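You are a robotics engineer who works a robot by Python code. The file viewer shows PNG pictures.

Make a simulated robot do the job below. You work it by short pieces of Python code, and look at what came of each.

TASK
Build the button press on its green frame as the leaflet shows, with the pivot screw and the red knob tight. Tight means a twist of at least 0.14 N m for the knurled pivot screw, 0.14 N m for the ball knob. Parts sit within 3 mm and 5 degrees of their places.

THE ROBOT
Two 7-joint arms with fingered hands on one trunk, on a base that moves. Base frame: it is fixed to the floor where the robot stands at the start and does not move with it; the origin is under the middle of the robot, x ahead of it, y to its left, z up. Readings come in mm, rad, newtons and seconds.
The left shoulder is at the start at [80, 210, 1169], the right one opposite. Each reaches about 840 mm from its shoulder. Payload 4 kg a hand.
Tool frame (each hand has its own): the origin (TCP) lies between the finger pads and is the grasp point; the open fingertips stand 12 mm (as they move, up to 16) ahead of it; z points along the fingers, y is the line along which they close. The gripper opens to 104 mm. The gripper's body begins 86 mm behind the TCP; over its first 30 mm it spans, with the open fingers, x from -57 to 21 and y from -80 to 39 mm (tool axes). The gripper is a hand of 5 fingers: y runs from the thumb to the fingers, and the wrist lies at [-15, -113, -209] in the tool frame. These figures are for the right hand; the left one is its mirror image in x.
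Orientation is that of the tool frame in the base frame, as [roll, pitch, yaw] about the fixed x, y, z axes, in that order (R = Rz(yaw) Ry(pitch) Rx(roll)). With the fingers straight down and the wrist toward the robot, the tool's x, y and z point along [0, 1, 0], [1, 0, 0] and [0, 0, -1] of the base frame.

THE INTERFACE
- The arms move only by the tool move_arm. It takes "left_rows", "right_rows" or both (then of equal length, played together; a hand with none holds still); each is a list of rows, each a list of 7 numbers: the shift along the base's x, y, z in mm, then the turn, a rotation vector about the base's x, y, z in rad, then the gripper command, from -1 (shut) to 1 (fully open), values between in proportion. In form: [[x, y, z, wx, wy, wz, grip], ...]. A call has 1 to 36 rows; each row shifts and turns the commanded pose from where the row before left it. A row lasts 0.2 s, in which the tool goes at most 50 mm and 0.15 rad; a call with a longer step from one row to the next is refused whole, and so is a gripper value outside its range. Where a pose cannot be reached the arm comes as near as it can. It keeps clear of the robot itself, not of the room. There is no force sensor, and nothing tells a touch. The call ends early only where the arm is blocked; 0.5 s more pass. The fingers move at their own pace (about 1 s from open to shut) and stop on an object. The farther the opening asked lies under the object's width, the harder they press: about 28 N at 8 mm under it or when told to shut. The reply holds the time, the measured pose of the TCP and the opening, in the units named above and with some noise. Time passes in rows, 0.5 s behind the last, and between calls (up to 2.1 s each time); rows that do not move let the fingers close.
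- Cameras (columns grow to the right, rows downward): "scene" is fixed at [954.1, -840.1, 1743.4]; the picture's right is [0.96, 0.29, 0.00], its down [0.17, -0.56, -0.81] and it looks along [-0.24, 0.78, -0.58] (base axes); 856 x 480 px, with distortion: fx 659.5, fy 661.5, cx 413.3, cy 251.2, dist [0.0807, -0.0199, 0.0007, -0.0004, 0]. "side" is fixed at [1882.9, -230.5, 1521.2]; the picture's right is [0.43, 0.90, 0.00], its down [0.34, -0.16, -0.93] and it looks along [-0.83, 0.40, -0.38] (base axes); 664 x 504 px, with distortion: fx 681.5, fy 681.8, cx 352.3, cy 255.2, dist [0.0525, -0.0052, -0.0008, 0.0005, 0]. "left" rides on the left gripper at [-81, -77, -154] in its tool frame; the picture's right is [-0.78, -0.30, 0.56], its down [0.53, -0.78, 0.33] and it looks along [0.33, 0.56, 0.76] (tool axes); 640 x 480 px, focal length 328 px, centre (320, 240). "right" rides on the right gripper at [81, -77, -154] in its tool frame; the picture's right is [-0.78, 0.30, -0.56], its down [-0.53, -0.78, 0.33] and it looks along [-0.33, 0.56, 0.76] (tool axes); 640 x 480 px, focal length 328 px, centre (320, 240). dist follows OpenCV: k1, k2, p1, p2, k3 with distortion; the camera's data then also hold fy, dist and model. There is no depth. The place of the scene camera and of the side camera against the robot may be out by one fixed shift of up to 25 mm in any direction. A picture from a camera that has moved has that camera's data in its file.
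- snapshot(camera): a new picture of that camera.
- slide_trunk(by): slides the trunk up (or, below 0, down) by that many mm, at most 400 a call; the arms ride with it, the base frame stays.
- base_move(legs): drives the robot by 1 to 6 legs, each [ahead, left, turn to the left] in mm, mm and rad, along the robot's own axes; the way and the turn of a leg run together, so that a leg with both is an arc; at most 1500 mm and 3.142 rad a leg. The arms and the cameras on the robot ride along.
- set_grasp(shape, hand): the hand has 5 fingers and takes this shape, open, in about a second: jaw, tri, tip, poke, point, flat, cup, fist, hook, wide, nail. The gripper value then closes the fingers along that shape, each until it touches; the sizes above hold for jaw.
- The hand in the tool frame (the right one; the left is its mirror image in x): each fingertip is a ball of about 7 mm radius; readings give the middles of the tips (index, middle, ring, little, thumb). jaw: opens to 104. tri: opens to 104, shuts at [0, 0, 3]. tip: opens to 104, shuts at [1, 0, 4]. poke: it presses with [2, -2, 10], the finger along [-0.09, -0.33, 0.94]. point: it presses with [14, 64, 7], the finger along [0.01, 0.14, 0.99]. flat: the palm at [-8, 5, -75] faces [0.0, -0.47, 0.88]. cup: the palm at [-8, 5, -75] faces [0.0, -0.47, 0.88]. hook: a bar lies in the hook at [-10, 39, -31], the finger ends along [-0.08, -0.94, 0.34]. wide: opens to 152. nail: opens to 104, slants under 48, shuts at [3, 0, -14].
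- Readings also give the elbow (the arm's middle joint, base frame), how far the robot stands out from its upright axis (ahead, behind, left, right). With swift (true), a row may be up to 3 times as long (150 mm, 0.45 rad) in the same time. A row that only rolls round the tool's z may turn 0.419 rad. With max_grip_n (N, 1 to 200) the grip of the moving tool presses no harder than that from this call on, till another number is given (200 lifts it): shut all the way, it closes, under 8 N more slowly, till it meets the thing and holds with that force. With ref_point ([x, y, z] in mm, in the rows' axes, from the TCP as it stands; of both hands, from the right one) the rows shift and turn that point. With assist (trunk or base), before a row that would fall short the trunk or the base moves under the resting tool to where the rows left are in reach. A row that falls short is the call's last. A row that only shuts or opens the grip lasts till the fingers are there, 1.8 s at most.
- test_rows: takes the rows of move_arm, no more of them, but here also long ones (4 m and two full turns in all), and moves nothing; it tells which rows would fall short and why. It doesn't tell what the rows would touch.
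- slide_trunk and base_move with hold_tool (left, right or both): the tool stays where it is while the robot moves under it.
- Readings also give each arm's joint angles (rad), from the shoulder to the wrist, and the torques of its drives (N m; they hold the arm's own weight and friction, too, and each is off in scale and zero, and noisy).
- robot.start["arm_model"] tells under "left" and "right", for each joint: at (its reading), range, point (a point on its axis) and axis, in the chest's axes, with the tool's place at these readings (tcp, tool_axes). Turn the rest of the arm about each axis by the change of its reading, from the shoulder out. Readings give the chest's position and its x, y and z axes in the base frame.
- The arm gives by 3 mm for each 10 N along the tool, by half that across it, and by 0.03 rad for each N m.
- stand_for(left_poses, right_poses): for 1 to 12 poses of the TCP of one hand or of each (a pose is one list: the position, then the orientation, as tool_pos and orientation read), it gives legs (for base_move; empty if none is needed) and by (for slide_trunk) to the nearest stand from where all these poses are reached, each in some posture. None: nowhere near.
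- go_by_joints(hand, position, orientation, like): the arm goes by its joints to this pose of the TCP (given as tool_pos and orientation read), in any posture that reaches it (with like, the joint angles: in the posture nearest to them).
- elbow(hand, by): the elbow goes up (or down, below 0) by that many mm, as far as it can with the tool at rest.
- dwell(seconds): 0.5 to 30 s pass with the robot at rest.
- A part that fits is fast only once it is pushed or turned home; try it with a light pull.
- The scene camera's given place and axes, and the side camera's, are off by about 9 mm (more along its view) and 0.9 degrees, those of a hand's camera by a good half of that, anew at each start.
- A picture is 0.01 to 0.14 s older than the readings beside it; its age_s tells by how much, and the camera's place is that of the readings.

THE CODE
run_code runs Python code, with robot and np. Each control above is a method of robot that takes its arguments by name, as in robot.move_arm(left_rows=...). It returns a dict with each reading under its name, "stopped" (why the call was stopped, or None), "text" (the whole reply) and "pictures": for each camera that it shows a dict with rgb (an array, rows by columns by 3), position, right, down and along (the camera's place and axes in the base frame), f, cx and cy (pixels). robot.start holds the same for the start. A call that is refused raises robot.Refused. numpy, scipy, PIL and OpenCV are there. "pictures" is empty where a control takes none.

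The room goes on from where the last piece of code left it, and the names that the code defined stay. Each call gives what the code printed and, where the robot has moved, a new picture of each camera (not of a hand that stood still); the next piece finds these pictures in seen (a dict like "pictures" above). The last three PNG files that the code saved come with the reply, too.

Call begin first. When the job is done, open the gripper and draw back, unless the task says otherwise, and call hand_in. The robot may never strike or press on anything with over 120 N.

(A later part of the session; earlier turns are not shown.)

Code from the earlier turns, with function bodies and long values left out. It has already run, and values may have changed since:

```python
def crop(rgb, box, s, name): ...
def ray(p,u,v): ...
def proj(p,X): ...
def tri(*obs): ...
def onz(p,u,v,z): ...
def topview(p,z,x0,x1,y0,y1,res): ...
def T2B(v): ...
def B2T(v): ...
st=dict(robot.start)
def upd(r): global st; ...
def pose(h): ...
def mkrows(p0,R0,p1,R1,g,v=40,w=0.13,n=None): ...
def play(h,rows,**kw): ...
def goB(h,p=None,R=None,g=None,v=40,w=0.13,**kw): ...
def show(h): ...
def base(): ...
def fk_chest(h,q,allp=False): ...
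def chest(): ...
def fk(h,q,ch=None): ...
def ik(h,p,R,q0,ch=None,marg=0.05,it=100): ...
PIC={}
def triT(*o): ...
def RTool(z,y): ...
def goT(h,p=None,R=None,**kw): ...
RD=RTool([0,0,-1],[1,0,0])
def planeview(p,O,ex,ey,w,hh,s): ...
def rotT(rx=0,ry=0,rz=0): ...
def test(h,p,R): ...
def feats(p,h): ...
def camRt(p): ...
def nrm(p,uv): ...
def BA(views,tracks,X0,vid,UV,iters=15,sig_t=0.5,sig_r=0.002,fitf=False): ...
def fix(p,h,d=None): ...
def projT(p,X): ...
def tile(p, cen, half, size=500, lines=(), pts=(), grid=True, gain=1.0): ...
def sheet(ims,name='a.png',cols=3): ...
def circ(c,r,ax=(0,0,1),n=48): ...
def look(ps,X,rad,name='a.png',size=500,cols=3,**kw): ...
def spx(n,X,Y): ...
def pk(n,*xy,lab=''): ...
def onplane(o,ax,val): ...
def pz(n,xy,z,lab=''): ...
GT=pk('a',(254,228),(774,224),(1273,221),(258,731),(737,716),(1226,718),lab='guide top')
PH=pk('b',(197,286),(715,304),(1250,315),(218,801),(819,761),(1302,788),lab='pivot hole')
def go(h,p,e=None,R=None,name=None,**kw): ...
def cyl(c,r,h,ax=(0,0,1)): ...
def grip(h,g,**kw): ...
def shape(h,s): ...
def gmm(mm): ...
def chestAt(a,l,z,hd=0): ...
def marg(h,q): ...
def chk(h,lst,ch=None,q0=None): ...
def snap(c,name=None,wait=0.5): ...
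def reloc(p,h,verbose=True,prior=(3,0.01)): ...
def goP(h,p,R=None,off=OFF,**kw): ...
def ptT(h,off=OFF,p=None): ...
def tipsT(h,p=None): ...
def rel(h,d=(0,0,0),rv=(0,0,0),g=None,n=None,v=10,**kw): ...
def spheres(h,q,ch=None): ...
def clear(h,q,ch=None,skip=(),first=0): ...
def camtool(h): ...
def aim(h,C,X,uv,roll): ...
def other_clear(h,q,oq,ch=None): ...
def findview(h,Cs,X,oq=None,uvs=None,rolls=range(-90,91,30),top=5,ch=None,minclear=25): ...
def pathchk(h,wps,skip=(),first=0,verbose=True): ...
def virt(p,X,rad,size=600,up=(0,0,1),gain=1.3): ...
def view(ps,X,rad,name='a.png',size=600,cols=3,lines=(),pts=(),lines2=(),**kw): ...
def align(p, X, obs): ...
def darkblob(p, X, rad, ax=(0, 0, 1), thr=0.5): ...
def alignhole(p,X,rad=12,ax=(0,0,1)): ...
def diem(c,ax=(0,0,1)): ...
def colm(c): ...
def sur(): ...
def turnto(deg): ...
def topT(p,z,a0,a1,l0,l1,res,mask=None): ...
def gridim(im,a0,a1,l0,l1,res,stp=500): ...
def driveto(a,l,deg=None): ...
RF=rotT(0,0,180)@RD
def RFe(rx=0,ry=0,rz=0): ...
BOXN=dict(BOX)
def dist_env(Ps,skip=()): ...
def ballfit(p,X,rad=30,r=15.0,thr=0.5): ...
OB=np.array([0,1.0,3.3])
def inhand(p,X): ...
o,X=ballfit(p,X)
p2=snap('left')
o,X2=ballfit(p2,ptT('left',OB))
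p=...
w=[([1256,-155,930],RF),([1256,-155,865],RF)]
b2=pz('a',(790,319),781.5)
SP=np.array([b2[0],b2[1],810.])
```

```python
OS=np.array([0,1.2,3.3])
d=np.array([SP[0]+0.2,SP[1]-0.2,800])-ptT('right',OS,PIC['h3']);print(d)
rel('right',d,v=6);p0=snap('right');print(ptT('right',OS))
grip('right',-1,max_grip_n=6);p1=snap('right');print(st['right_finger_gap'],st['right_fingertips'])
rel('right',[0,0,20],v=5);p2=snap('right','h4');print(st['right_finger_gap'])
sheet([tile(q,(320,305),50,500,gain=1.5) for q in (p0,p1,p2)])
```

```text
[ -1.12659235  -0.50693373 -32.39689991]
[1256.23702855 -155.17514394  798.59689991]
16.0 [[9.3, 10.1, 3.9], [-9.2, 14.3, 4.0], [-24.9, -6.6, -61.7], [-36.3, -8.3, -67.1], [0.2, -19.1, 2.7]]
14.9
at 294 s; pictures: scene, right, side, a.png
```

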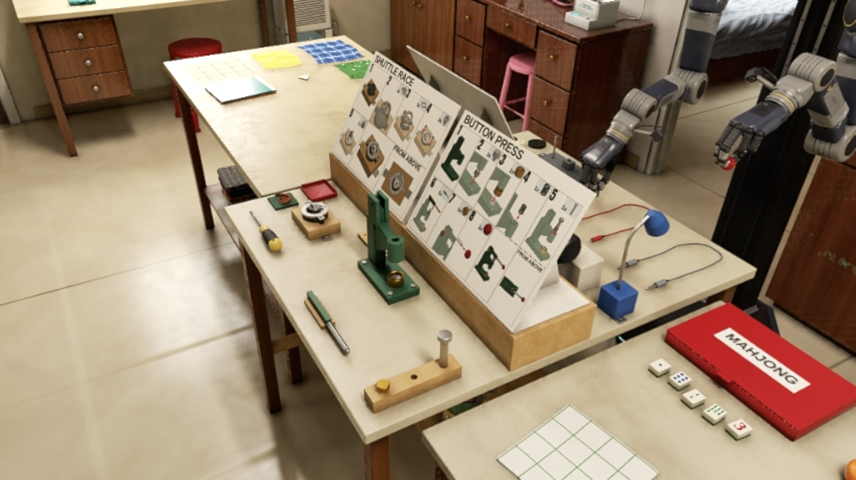

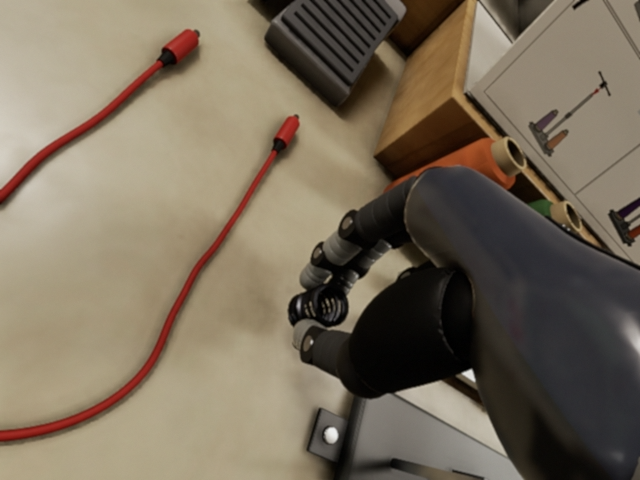

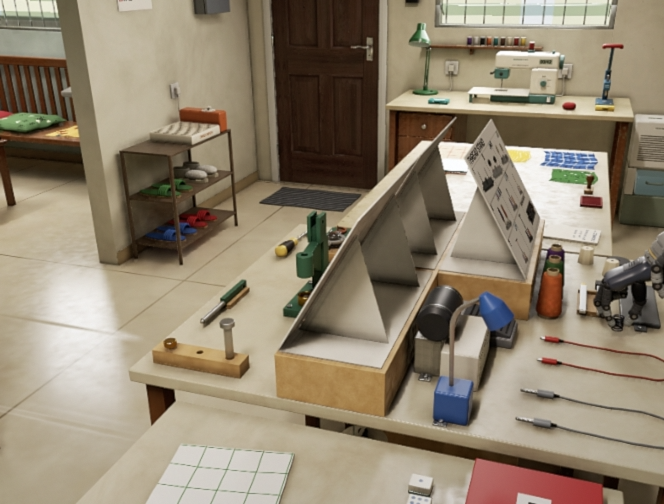

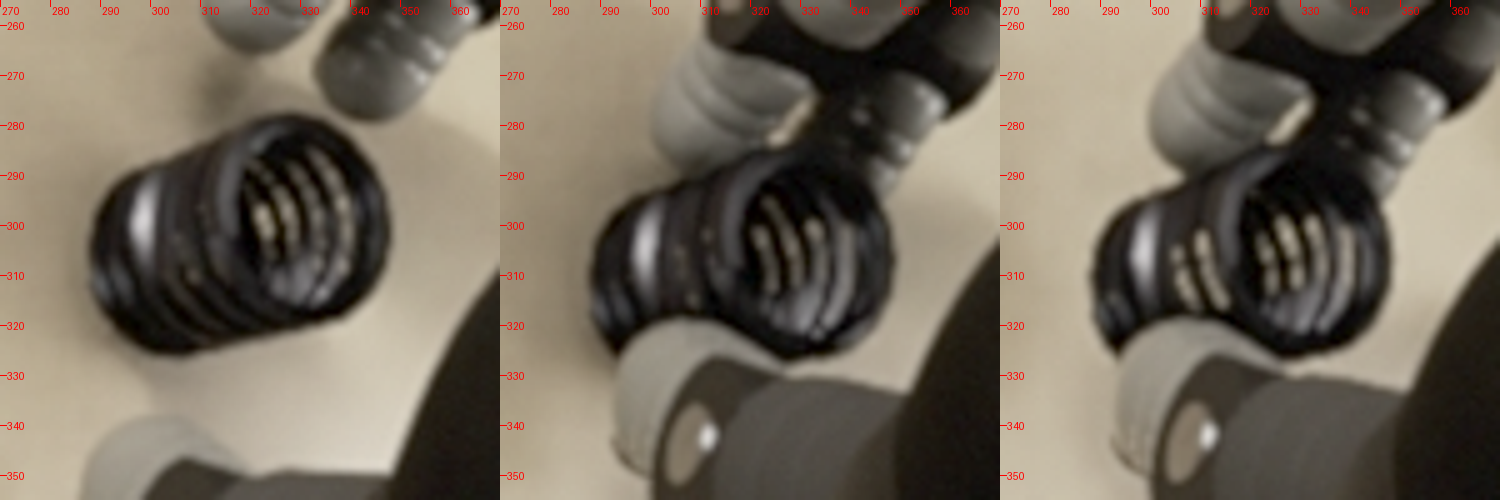

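```python
rel('right',[0,0,130],v=20)
goP('right',[1305,-45,1080],RFe(0,-20,0),v=20,w=0.08)
goP('left',[1305,-455,1080],RFe(0,-20,0),v=20,w=0.08)
base();show('left');show('right')
driveto(1830,-250);turnto(270);base()
print(st['left_finger_gap'],st['right_finger_gap'])
sheet([tile(snap(h),(320,305),60,500,gain=1.5) for h in ('left','right')])
```

```text
base T [1752. -252.] hd -179.9 out [491.0, 270.0, 300.0, 286.0] chest z 1298.2
left T pos [1304.9 -454.6 1082.3] z [-0.346  0.002 -0.938] y [-0.938 -0.004  0.346] gap 21.8 q [0.955, 0.155, -0.965, 2.347, 0.065, -1.435, 0.101]
right T pos [1305.7  -46.3 1082.8] z [-0.345  0.002 -0.938] y [-0.938  0.002  0.345] gap 15.7 q [-0.208, 0.091, 0.267, 2.354, 0.031, -1.443, -0.054]
base T [1831. -254.] hd -180.1 out [491.0, 270.0, 300.0, 286.0] chest z 1299.3
base T [1829. -250.] hd -88.9 out [491.0, 270.0, 301.0, 286.0] chest z 1299.3
21.7 15.6
at 306 s; pictures: scene, right, left, side, a.png
```

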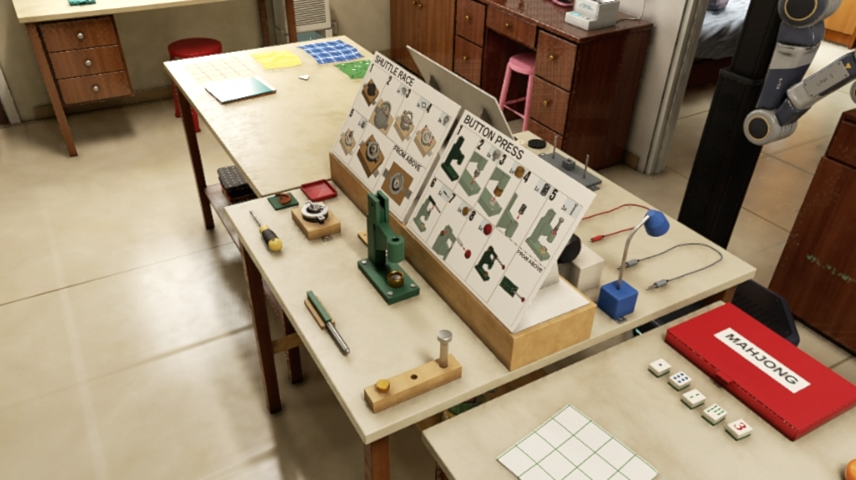

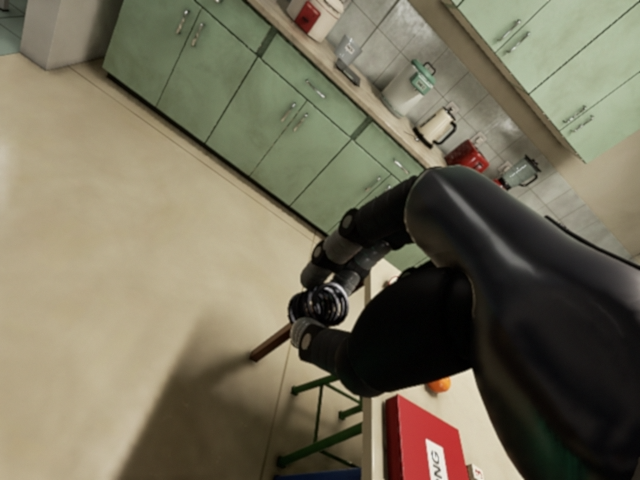

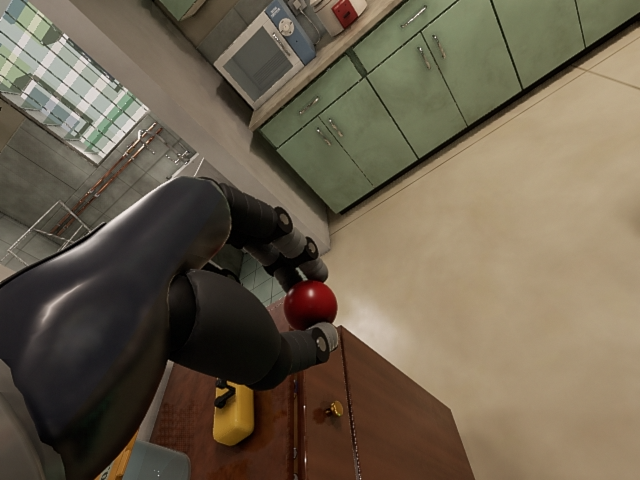

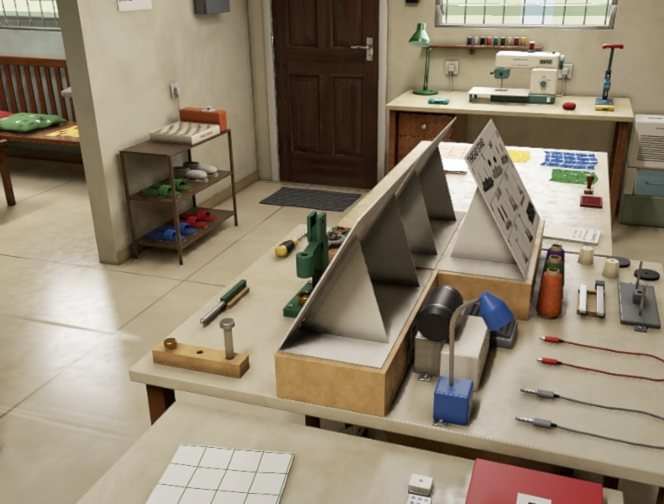

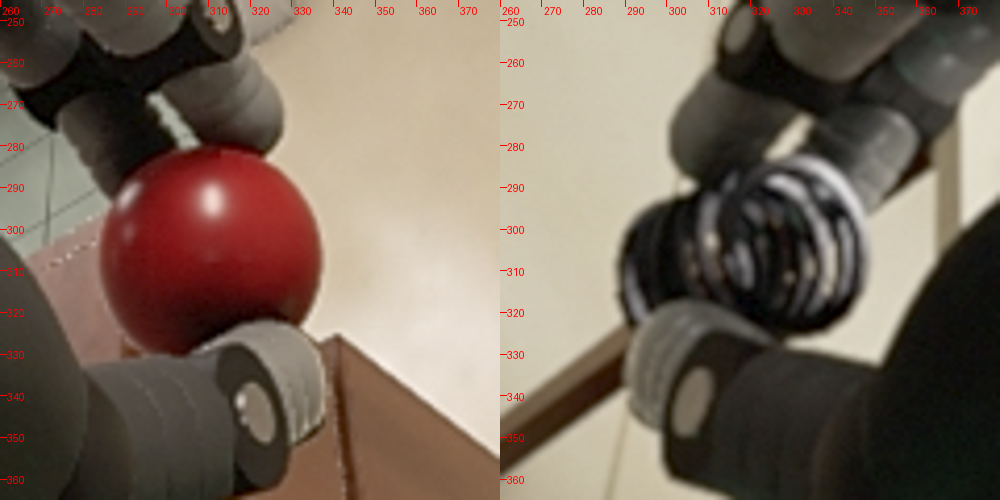

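```python
def loads(): print('gaps',st['left_finger_gap'],st['right_finger_gap'])
def seq(steps):
    for s in steps:
        r=driveto(*s) if isinstance(s,tuple) else turnto(s)
        loads()
        if r.get('stopped') or st['left_finger_gap']<15 or st['right_finger_gap']<10:print('halt');return False
    return True
ok=seq([(1840,-1500),180,(1840,-1850)])
if ok:
    upd(robot.slide_trunk(by=-70))
    ok=seq([(900,-1850),(100,-1850),90,(-90,-1850),(-90,-700),0])
base()
```

```text
base T [ 1862. -1491.] hd -87.8 out [490.0, 270.0, 300.0, 286.0] chest z 1299.8
gaps 20.4 13.9
gaps 19.7 13.8
base T [ 1837. -1845.] hd -179.9 out [491.0, 270.0, 301.0, 286.0] chest z 1297.2
gaps 22.3 13.1
base T [  893. -1857.] hd -179.6 out [491.0, 270.0, 300.0, 286.0] chest z 1227.5
gaps 22.1 15.3
base T [  104. -1848.] hd -179.3 out [489.0, 270.0, 300.0, 286.0] chest z 1228.2
gaps 22.1 15.3
gaps 22.1 15.0
base T [  -89. -1849.] hd 90.2 out [491.0, 270.0, 302.0, 285.0] chest z 1228.8
gaps 22.1 15.0
base T [ -78. -716.] hd 89.4 out [490.0, 270.0, 300.0, 286.0] chest z 1229.4
gaps 22.1 15.1
gaps 22.1 13.4
base T [ -78. -713.] hd -2.0 out [491.0, 270.0, 300.0, 286.0] chest z 1227.7
at 348 s; pictures: scene, right, left, side
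```

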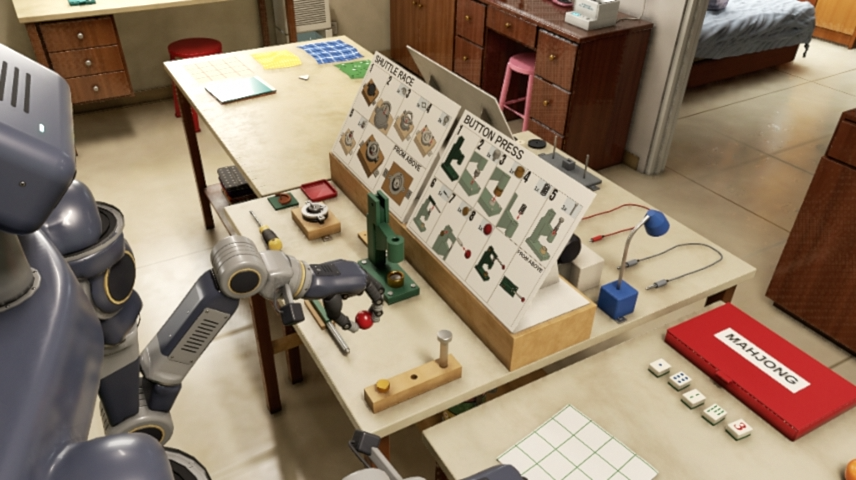

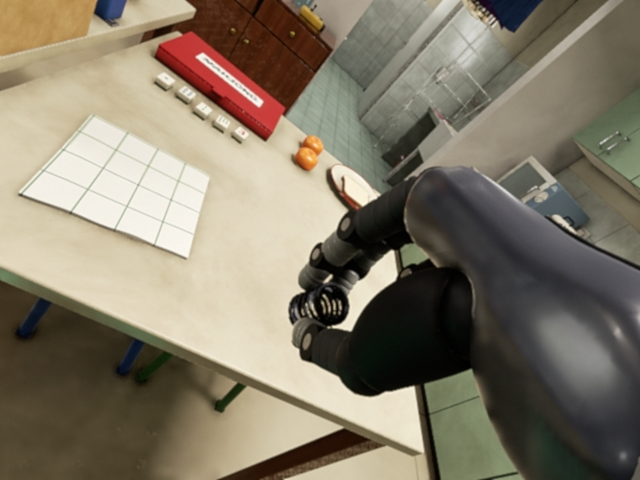

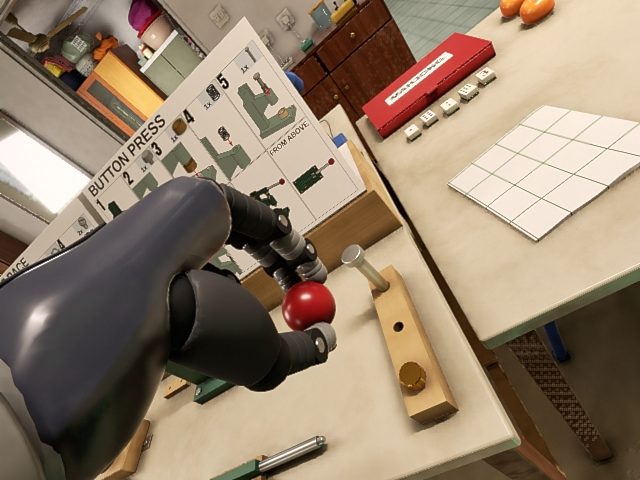

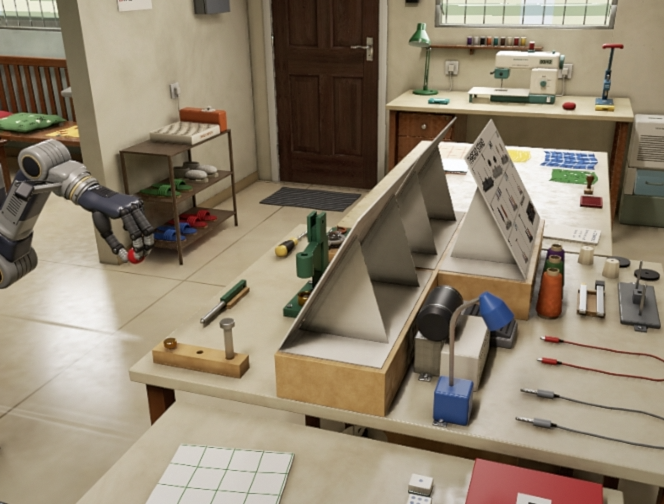

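```python
BOX=BOXN
turnto(0);driveto(-60,-260);driveto(-10,-260,0)
for h in('right','left'):reloc(snap(h),h)
show('left');show('right')
RL=rotT(-70,0,0)@RD;pL=np.array([470,-230,1010.])
qL=chk('left',[(pL,RL)]);print(clear('left',qL))
ax=B2T(RL[:,2]);bc=pL+3*ax
Cs=[tuple((bc+170*d/np.linalg.norm(d)).round()) for d in (np.array([-0.3,-1,0.0]),np.array([-0.5,-1,0.1]),np.array([-0.4,-1,-0.2]),np.array([0,-1,0.1]))]
VW=findview('right',Cs,bc,qL,uvs=[(470,200),(540,300),(560,150),(540,400)],rolls=range(-180,180,30),minclear=30,top=8)
```

```text
base T [ -56. -259.] hd 0.7 out [491.0, 270.0, 300.0, 286.0] chest z 1228.7
base T [ -12. -259.] hd 0.2 out [491.0, 270.0, 300.0, 286.0] chest z 1228.2
reloc n 174 inl 139 dT [0.4 0.3 0.6] dR [-0.0015 -0.002  -0.002 ]
reloc n 135 inl 122 dT [ 0.4 -0.6  0.3] dR [ 0.0008  0.0016 -0.0001]
left T pos [ 435.1  -55.9 1011.5] z [ 0.344  0.    -0.939] y [0.939 0.003 0.344] gap 22.1 q [0.939, 0.152, -0.946, 2.347, 0.066, -1.435, 0.098]
right T pos [ 433.9 -463.8 1013. ] z [ 0.344 -0.002 -0.939] y [ 0.939 -0.001  0.344] gap 15.1 q [-0.195, 0.091, 0.253, 2.356, 0.031, -1.445, -0.052]
[ 470. -230. 1010.] e 0.0 q [ 0.75  0.19 -0.77  1.84  1.1  -1.06  0.46] marg 0.73 elbow [ 89.  -8. 931.] wrist [ 357.  -28. 1067.]
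(64.4, 'col')
96 (np.float64(470.0), np.float64(-402.0), np.float64(1026.0)) (100, 300) 90 tcp [ 469. -264.  912.] q [-0.33  0.2   0.46  1.46  1.08 -1.33  0.55] clear 64.5 lever other 72
95 (np.float64(394.0), np.float64(-384.0), np.float64(1024.0)) (80, 150) 90 tcp [ 378. -240.  919.] q [-0.4  -0.14  0.31  1.82  1.07 -1.16  1.02] clear 57.1 lever other 90
95 (np.float64(394.0), np.float64(-384.0), np.float64(1024.0)) (80, 150) 30 tcp [ 485. -296.  898.] q [-0.2   0.04  0.28  1.6   1.13 -0.95 -0.13] clear 71.5 arm other 105
95 (np.float64(394.0), np.float64(-384.0), np.float64(1024.0)) (100, 300) 90 tcp [ 455. -259.  911.] q [-0.35 -0.16  0.14  1.77  0.87 -0.62  1.02] clear 49.5 lever other 71
94 (np.float64(470.0), np.float64(-402.0), np.float64(1026.0)) (100, 400) 120 tcp [ 465. -266.  910.] q [-0.43  0.1   0.45  1.66  0.85 -1.25  1.16] clear 54.1 lever other 66
94 (np.float64(394.0), np.float64(-384.0), np.float64(1024.0)) (100, 400) 90 tcp [ 498. -281.  921.] q [-0.32 -0.14  0.06  1.71  0.63 -0.29  1.19] clear 64.5 lever other 66
94 (np.float64(394.0), np.float64(-384.0), np.float64(1024.0)) (80, 150) 0 tcp [ 533. -317.  934.] q [-0.16  0.15  0.29  1.54  1.27 -0.91 -0.7 ] clear 62.9 arm other 101
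94 (np.float64(421.0), np.float64(-396.0), np.float64(1009.0)) (80, 150) 30 tcp [ 499. -283.  894.] q [-0.17  0.2   0.31  1.36  1.28 -1.14 -0.34] clear 50.0 arm other 105
at 356 s; pictures: scene, right, left, side
```

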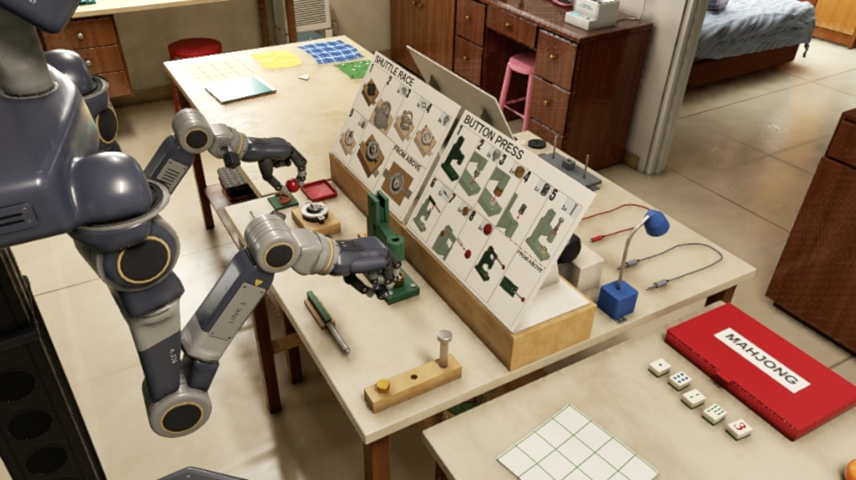

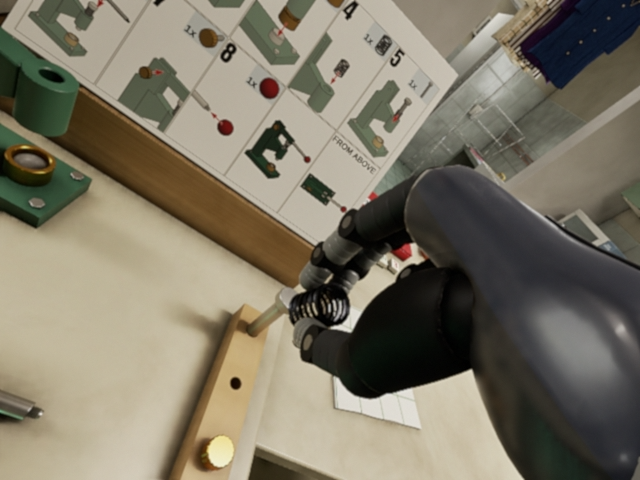

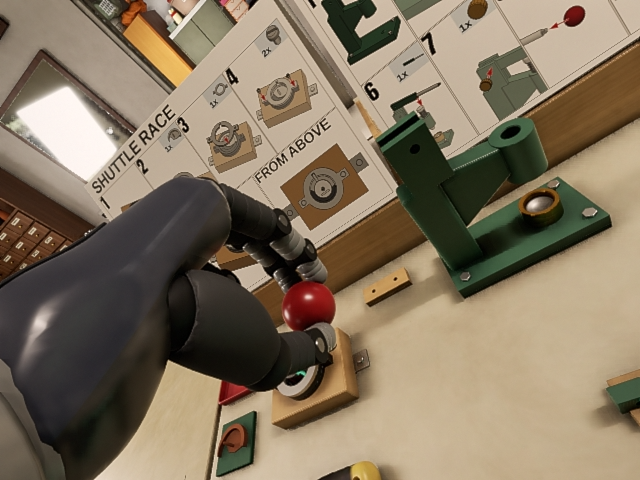

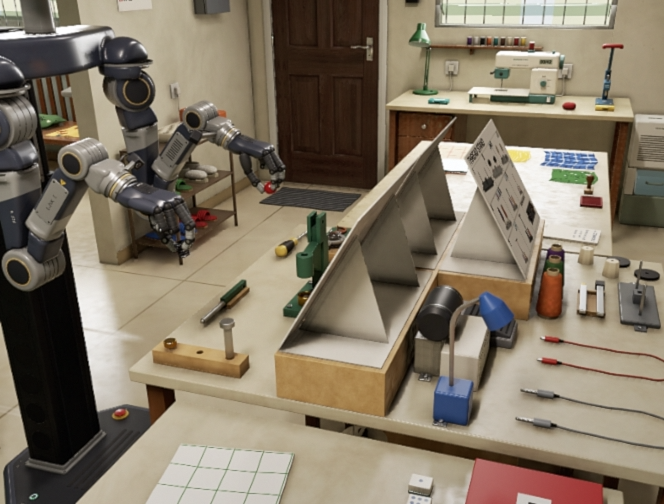

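```python
qR=chk('right',[([592,-230,943],RD)]);print(clear('right',qR,first=3))
VW=findview('left',[(400,-130,985),(380,-160,985),(420,-110,990),(370,-190,980),(400,-80,980)],[592,-230,930],qR,uvs=[(470,200),(540,300),(560,150),(540,400),(420,120)],rolls=range(-60,91,15),minclear=30,top=10)
```

```text
[ 592 -230  943] e 0.0 q [-0.52  0.81  0.04  1.2  -0.31 -1.42  0.44] marg 0.58 elbow [ 245. -366. 1007.] wrist [ 479. -245. 1152.]
(24.4, 'arm')
94 (370, -190, 980) (560, 150) 0 tcp [ 501. -108.  868.] q [ 1.15 -0.53 -0.94  1.74 -0.09 -0.12  0.22] clear 52.7 col other 88
92 (370, -190, 980) (560, 150) 15 tcp [511. -91. 897.] q [ 1.13 -0.47 -0.96  1.79 -0.15 -0.11  0.08] clear 48.4 col other 87
89 (380, -160, 985) (560, 150) -15 tcp [ 506. -119.  847.] q [ 1.09 -0.38 -0.91  1.71  0.22 -0.32  0.25] clear 43.9 col other 107
89 (370, -190, 980) (560, 150) -15 tcp [ 492. -132.  845.] q [ 1.17 -0.59 -0.93  1.7  -0.06 -0.14  0.38] clear 46.6 lever other 89
86 (370, -190, 980) (560, 150) 30 tcp [520. -83. 930.] q [ 1.09 -0.41 -0.98  1.83 -0.22 -0.12 -0.03] clear 42.5 col other 74
85 (400, -80, 980) (560, 150) 30 tcp [583. -55. 932.] q [ 1.03  0.19 -0.88  1.56  1.37 -0.51 -1.14] clear 41.7 col other 103
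85 (370, -190, 980) (420, 120) -15 tcp [ 501. -189.  841.] q [ 0.93 -0.3  -0.9   1.64  0.49 -0.33  0.15] clear 39.8 lever other 89
84 (400, -80, 980) (560, 150) 15 tcp [572. -59. 899.] q [ 1.04  0.14 -0.86  1.53  1.26 -0.53 -0.86] clear 39.7 col other 128
83 (380, -160, 985) (560, 150) 0 tcp [519. -96. 870.] q [ 1.06 -0.31 -0.9   1.74  0.22 -0.29  0.07] clear 38.6 col other 106
82 (380, -160, 985) (420, 120) -15 tcp [ 507. -176.  843.] q [ 0.97 -0.18 -0.89  1.62  0.74 -0.52 -0.04] clear 35.8 col other 98
at 356 s; pictures: none, as the robot has not moved
```

```python
o=VW[0];LV2=(o[4],o[5])
w=[([470,-90,930],o[5]),(o[4],o[5])];c=pathchk('left',w)
w2=[([540,-330,1000],RD),([592,-255,970],RD)];c2=pathchk('right',w2)
if min(x[0] for x in c+c2)>20:
    for p,R in w:goT('left',p,R,v=20,w=0.08)
    for p,R in w2:goP('right',p,R,v=20,w=0.08)
pl=snap('left','i1');pr=snap('right','i2',wait=0);loads();show('left');show('right')
c=ptT('right',np.array([0,-1.3,3.3]))+[0,0,10.5]
view([pl,pr],[592,-243,940],45,size=750,gain=1.5,lines=cyl(c,11.2,28),lines2=[circ(GT,18.5),circ(GT,8.4)])
```

```text
path [470 -90 930] clear (88.4, 'col') other 175 ik 0.0 [ 1.02 -0.59 -0.83  2.02 -0.06 -0.31  0.19]
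path [ 501. -108.  868.] clear (52.7, 'col') other 165 ik 0.0 [ 1.15 -0.53 -0.94  1.74 -0.09 -0.12  0.21]
path [ 540 -330 1000] clear (92.7, 'arm') other 136 ik 0.0 [-0.4   0.7   0.09  1.64 -0.25 -1.71  0.19]
path [ 592 -255  970] clear (15.6, 'arm') other 100 ik 0.0 [-0.48  0.82  0.06  1.28 -0.3  -1.5   0.36]
gaps 22.1 15.1
left T pos [ 435.1  -55.9 1011.5] z [ 0.344  0.    -0.939] y [0.939 0.003 0.344] gap 22.1 q [0.939, 0.152, -0.946, 2.347, 0.066, -1.435, 0.098]
right T pos [ 433.9 -463.8 1013. ] z [ 0.344 -0.002 -0.939] y [ 0.939 -0.001  0.344] gap 15.1 q [-0.195, 0.091, 0.253, 2.356, 0.031, -1.445, -0.052]
at 356 s; pictures: scene, side, a.png
```

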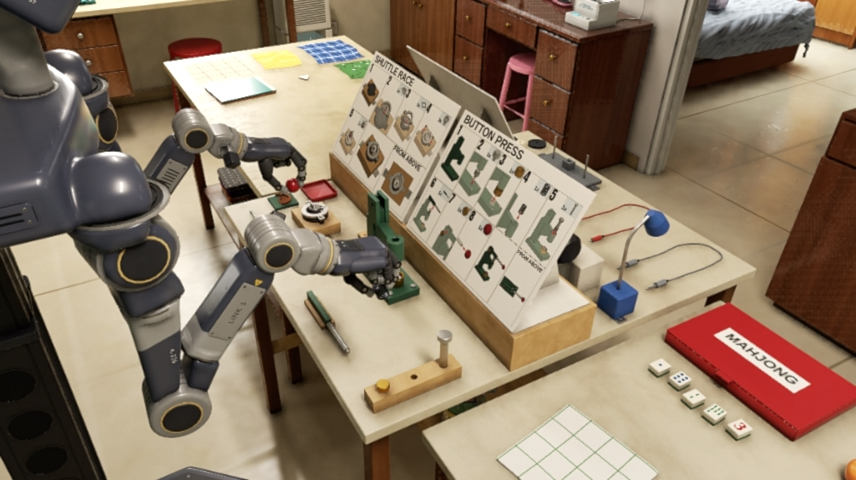

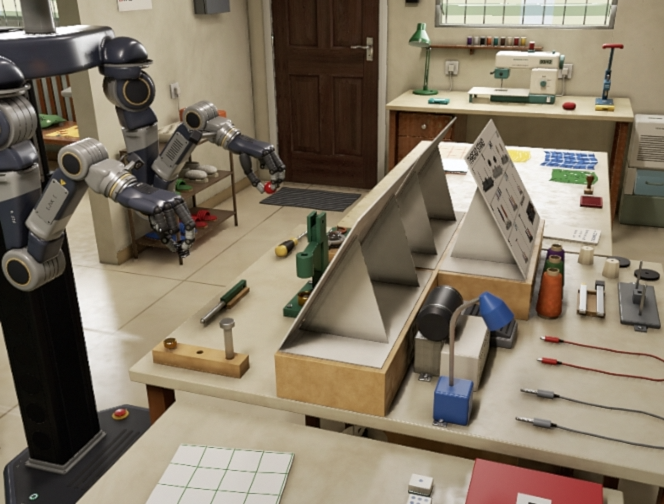

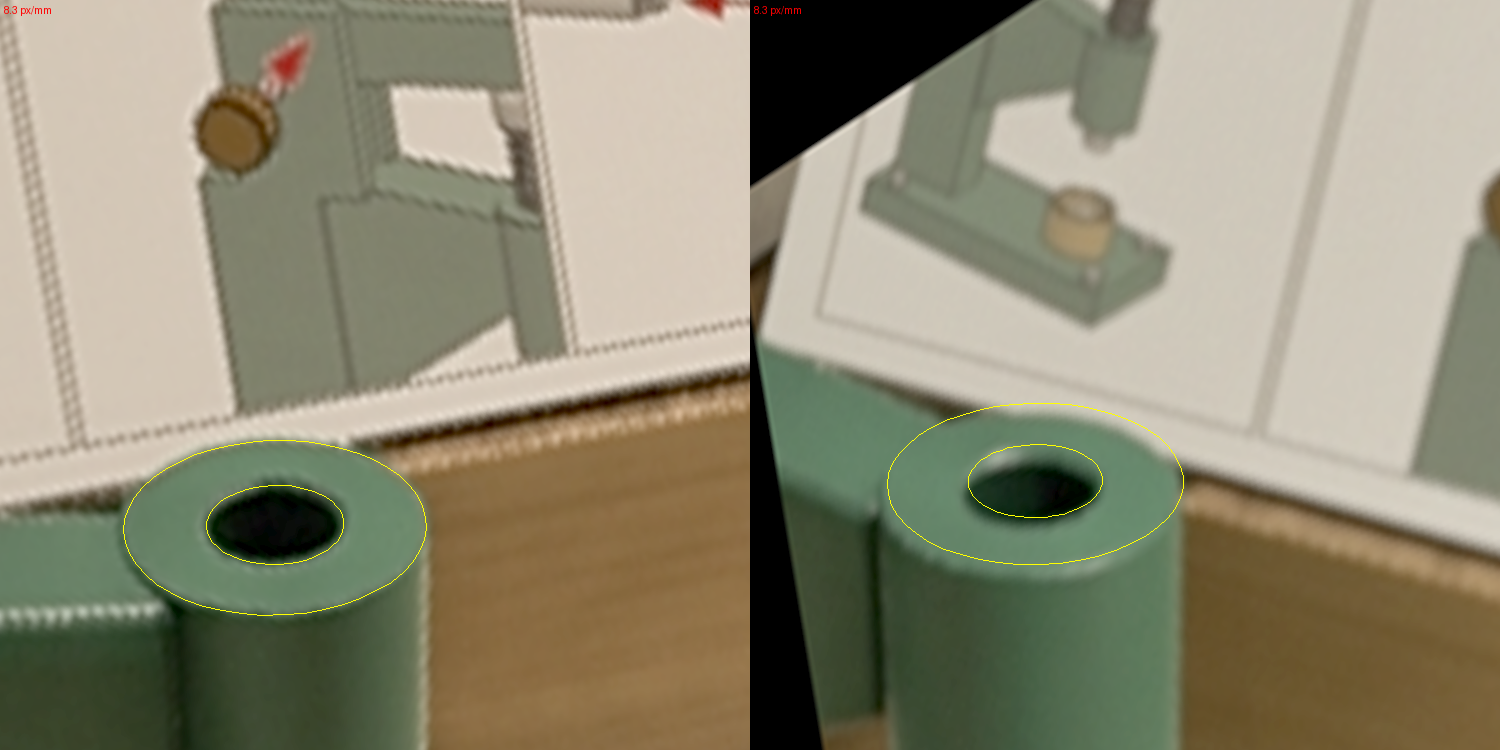

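```python
for p,R in w:goT('left',p,R,v=20,w=0.08)
for p,R in w2:goP('right',p,R,v=20,w=0.08)
pl=snap('left','i1');pr=snap('right','i2',wait=0);loads();show('left');show('right')
c=ptT('right',np.array([0,-1.3,3.3]))+[0,0,10.5];print(c)
view([pl,pr],[592,-243,945],45,size=750,gain=1.5,lines=cyl(c,11.2,28),lines2=[circ(GT,18.5),circ(GT,8.4)])
```

```text
gaps 21.3 16.0
left T pos [ 500.6 -108.7  867.5] z [ 0.686 -0.213 -0.695] y [0.672 0.552 0.494] gap 21.3 q [0.834, -0.382, -0.817, 1.756, -0.901, -0.223, 1.22]
right T pos [ 591.3 -256.4  971.7] z [ 0.006 -0.004 -1.   ] y [ 1.    -0.006  0.006] gap 16.0 q [-0.48, 0.817, 0.042, 1.306, -0.3, -1.517, 0.37]
[ 590.00963404 -256.37919139  978.89280765]
at 366 s; pictures: scene, right, left, side, a.png
```

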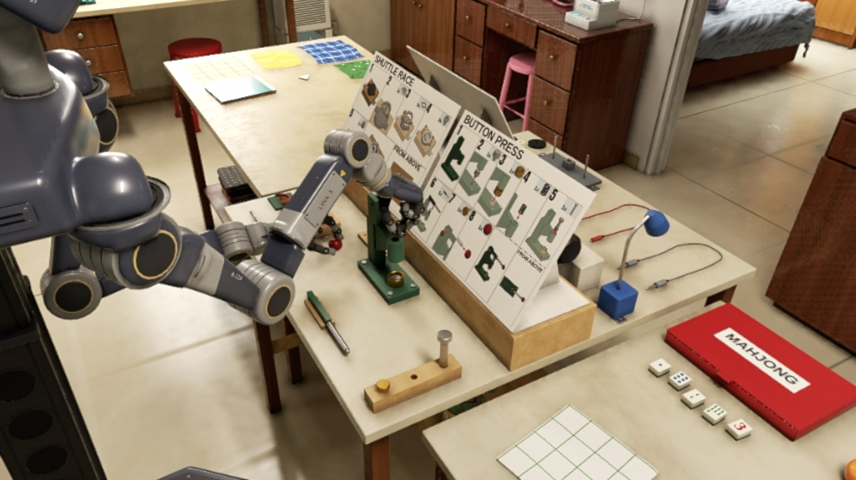

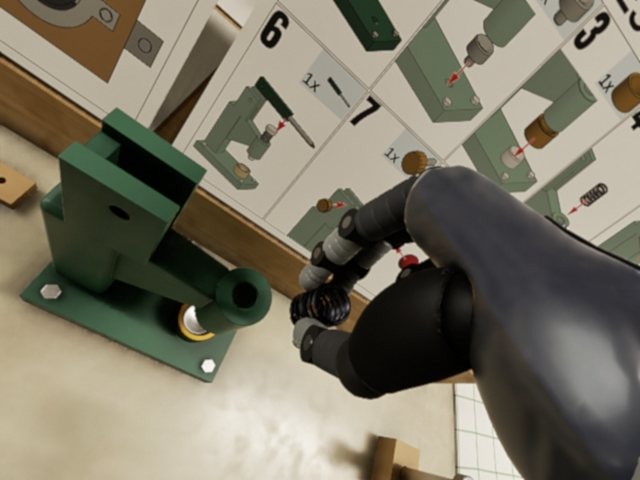

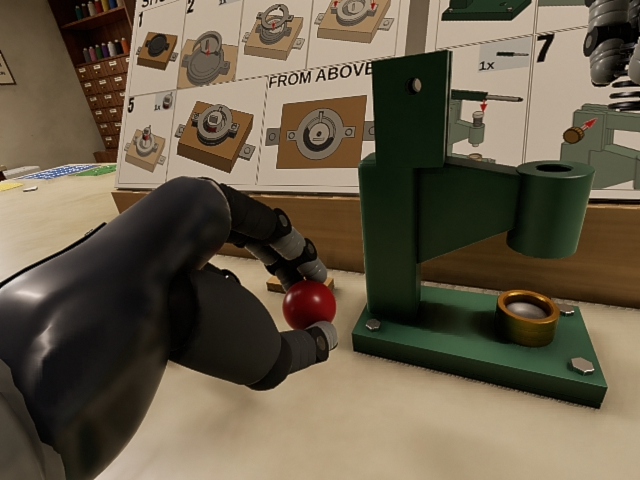

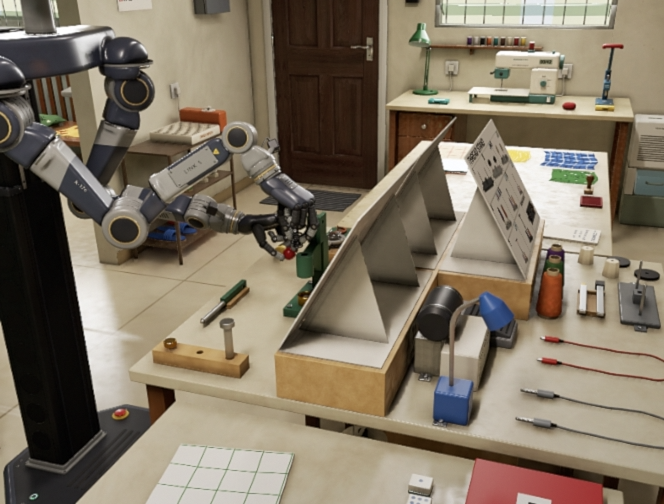

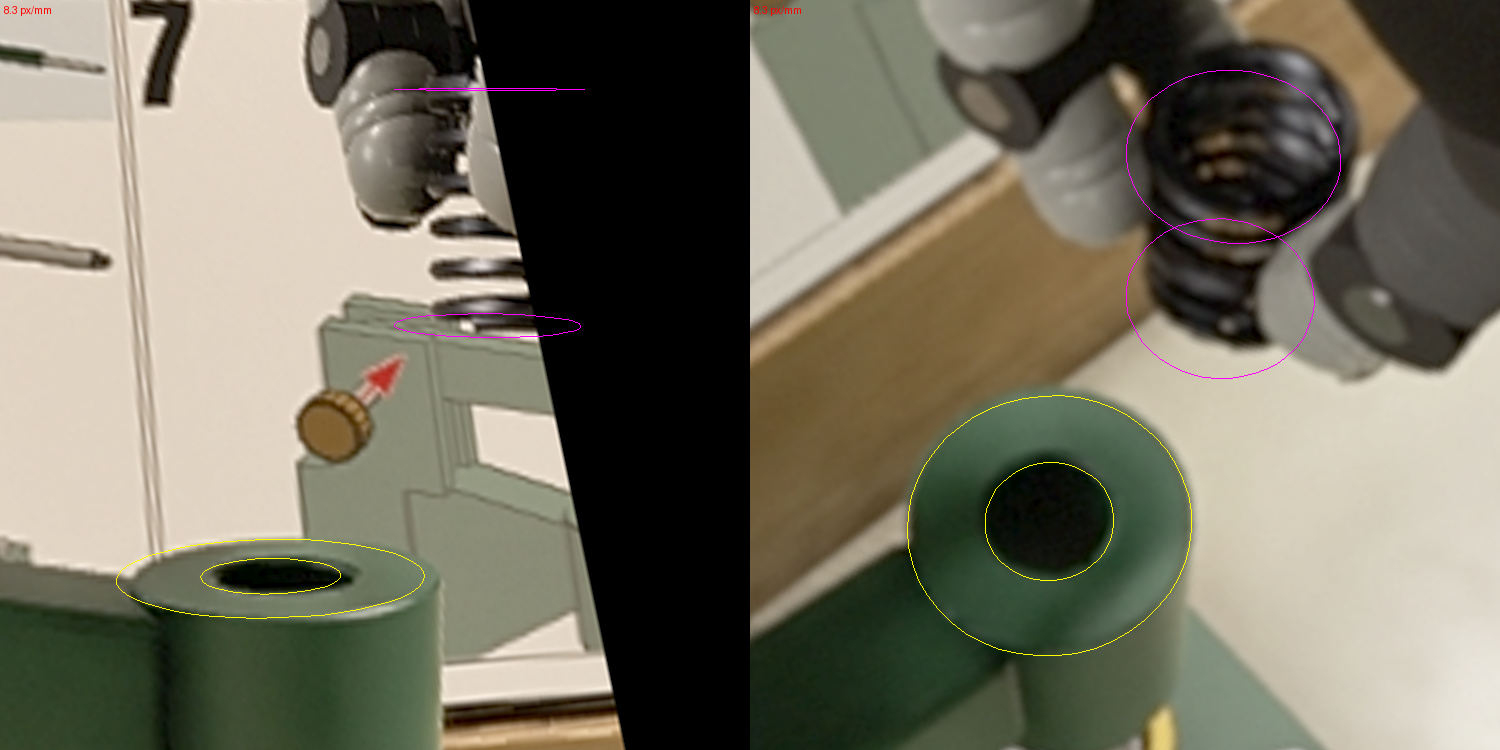

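```python
rel('right',[2.3,28.8,-10],v=8);rel('right',[0,0,-17.5],v=5)
pl=snap('left','i3');pr=snap('right','i4',wait=0);loads()
pl=alignhole(pl,GT,14);
view([pl,pr],GT+[0,0,10],30,size=750,gain=1.6,lines=cyl(GT+[0,0,32],11.2,28),lines2=[circ(GT,18.5)])
```

```text
gaps 21.3 16.0
hole seen off by [ 2.1 -2.7 -0. ] r 9.69
at 369 s; pictures: scene, right, side, a.png
```

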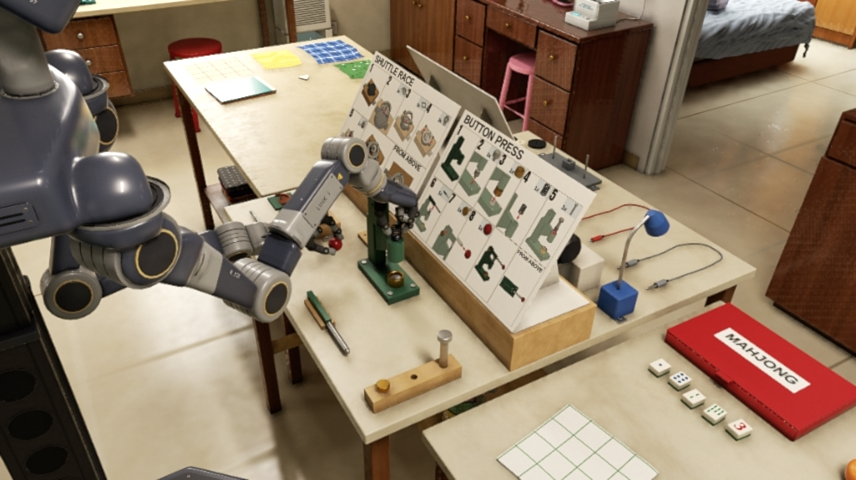

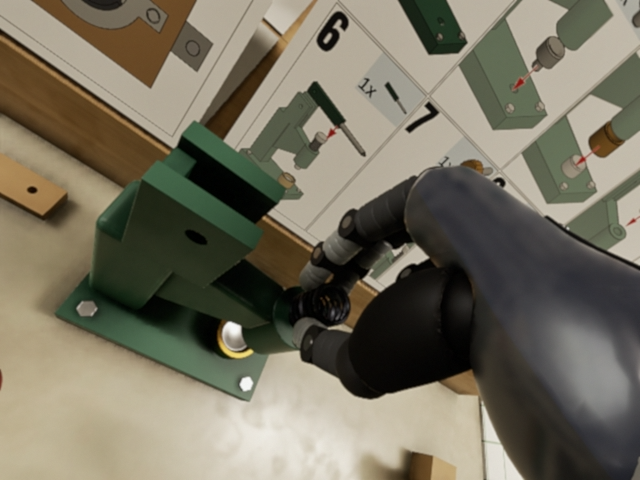

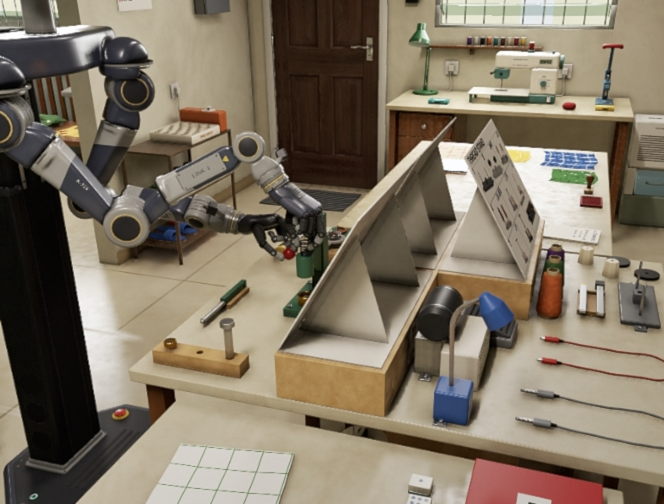

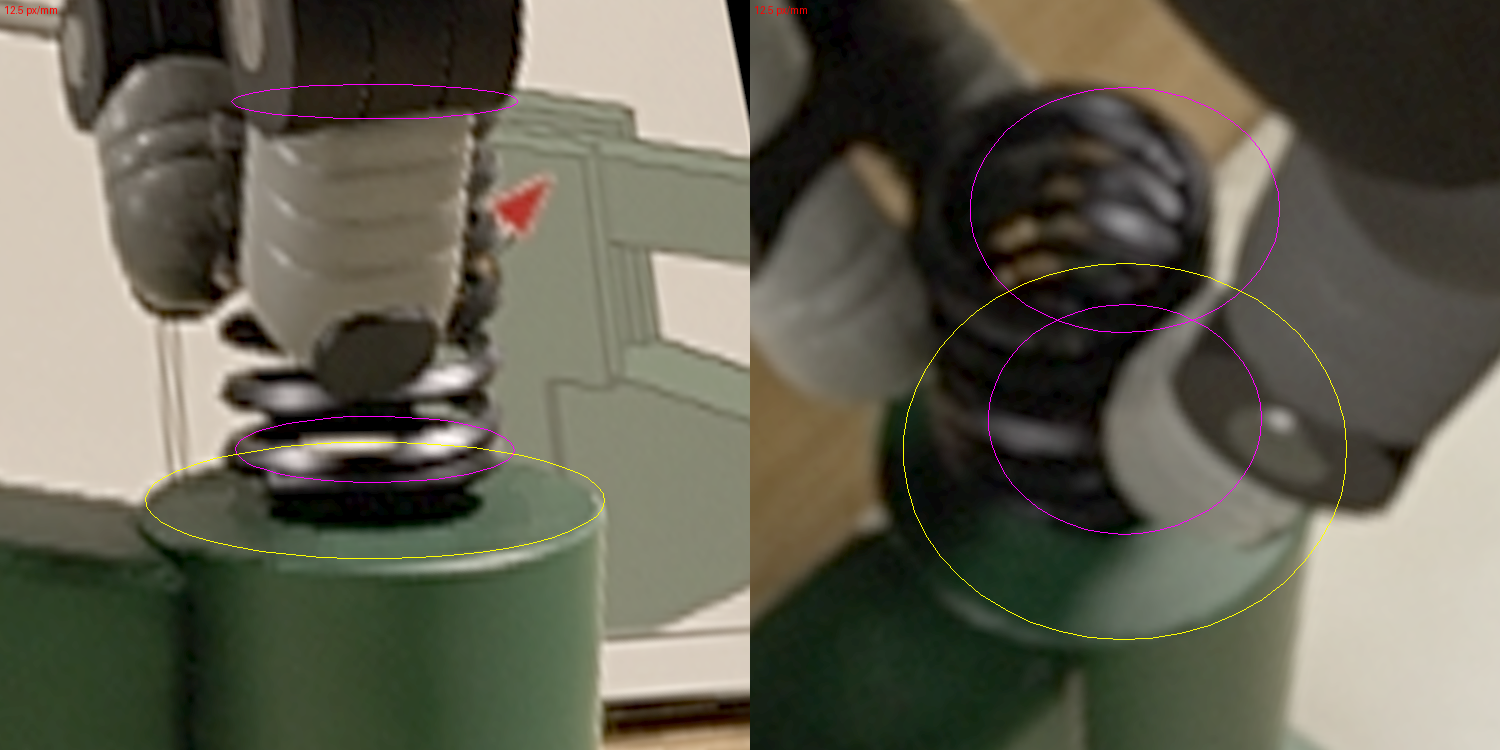

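```python
print(ptT('right',np.array([0,-1.3,3.3])))
rel('right',[-2.7,-0.7,-3],v=1.5)
pl=snap('left','i5');pr=snap('right','i6',wait=0);print(ptT('right',np.array([0,-1.3,3.3])))
pr=alignhole(pr,PH,8,(1,0,0))
view([pl,pr],GT+[0,0,10],30,size=750,gain=1.6,lines=cyl(GT+[0,0,29.5],11.2,28),lines2=[circ(GT,18.5)])
```

```text
[ 594.48747723 -226.73661517  941.49670011]
[ 591.59590861 -226.43856998  939.89670011]
hole seen off by [0.  0.5 1.1] r 4.32
at 370 s; pictures: scene, side, a.png
```

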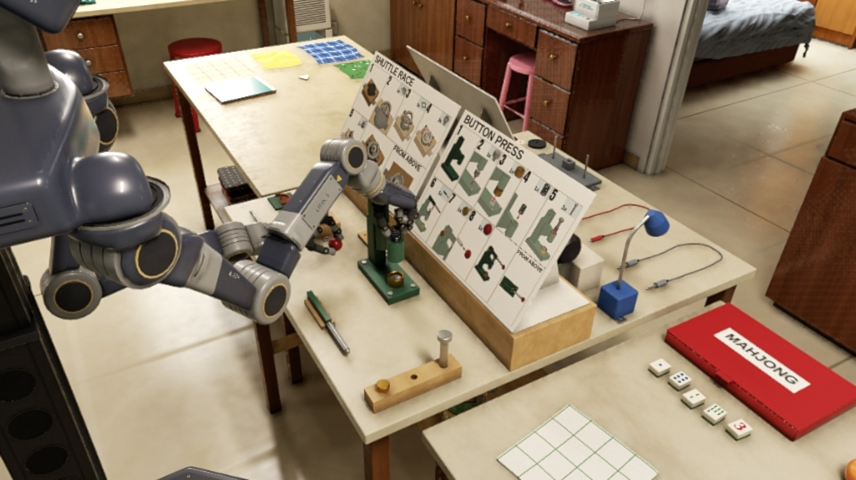

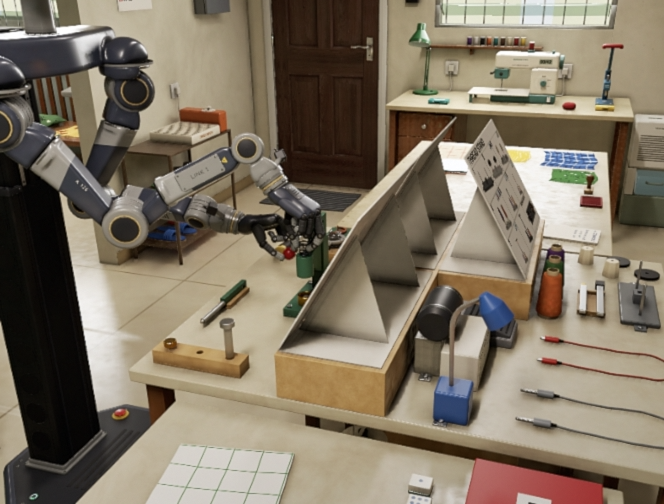

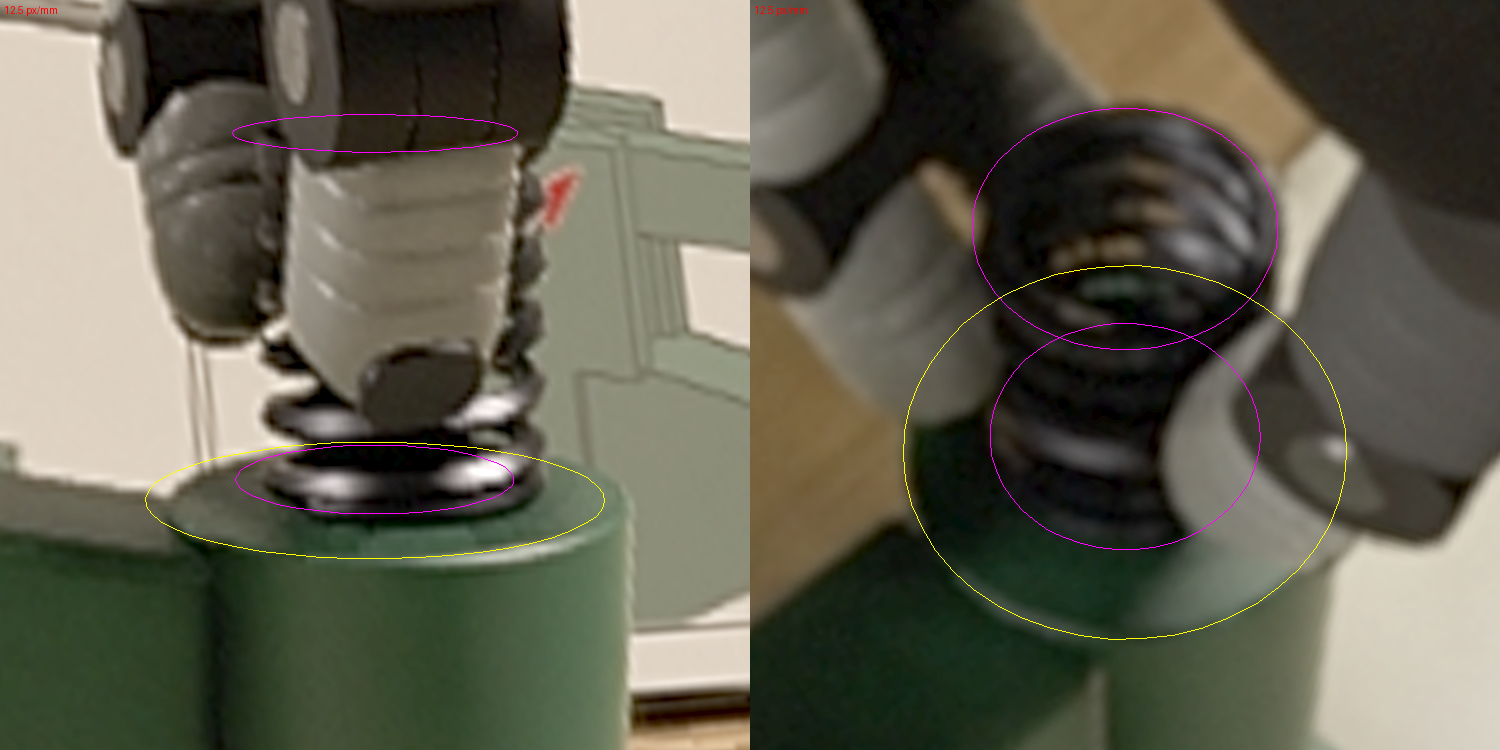

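```python
rel('right',[0,0.2,-2.2],v=1);p0=snap('left')
play('right',[[0,0,0,0,0,0,gmm(x)] for x in (14,17,20,23,26,30,35,40,44)]);p1=snap('left')
rel('right',[0,0,35],v=7);p2=snap('left');rel('right',[0,-25,15],v=15);p3=snap('right','i7')
p3=alignhole(p3,PH,8,(1,0,0))
view([p0,p1,p2,p3],GT+[0,0,12],28,size=560,cols=2,gain=1.6,lines=cyl(GT+[0,0,28],11.2,28),lines2=[circ(GT,18.5)])
```

```text
hole seen off by [ 0.  -1.1  1.5] r 4.17
at 379 s; pictures: scene, right, side, a.png
```

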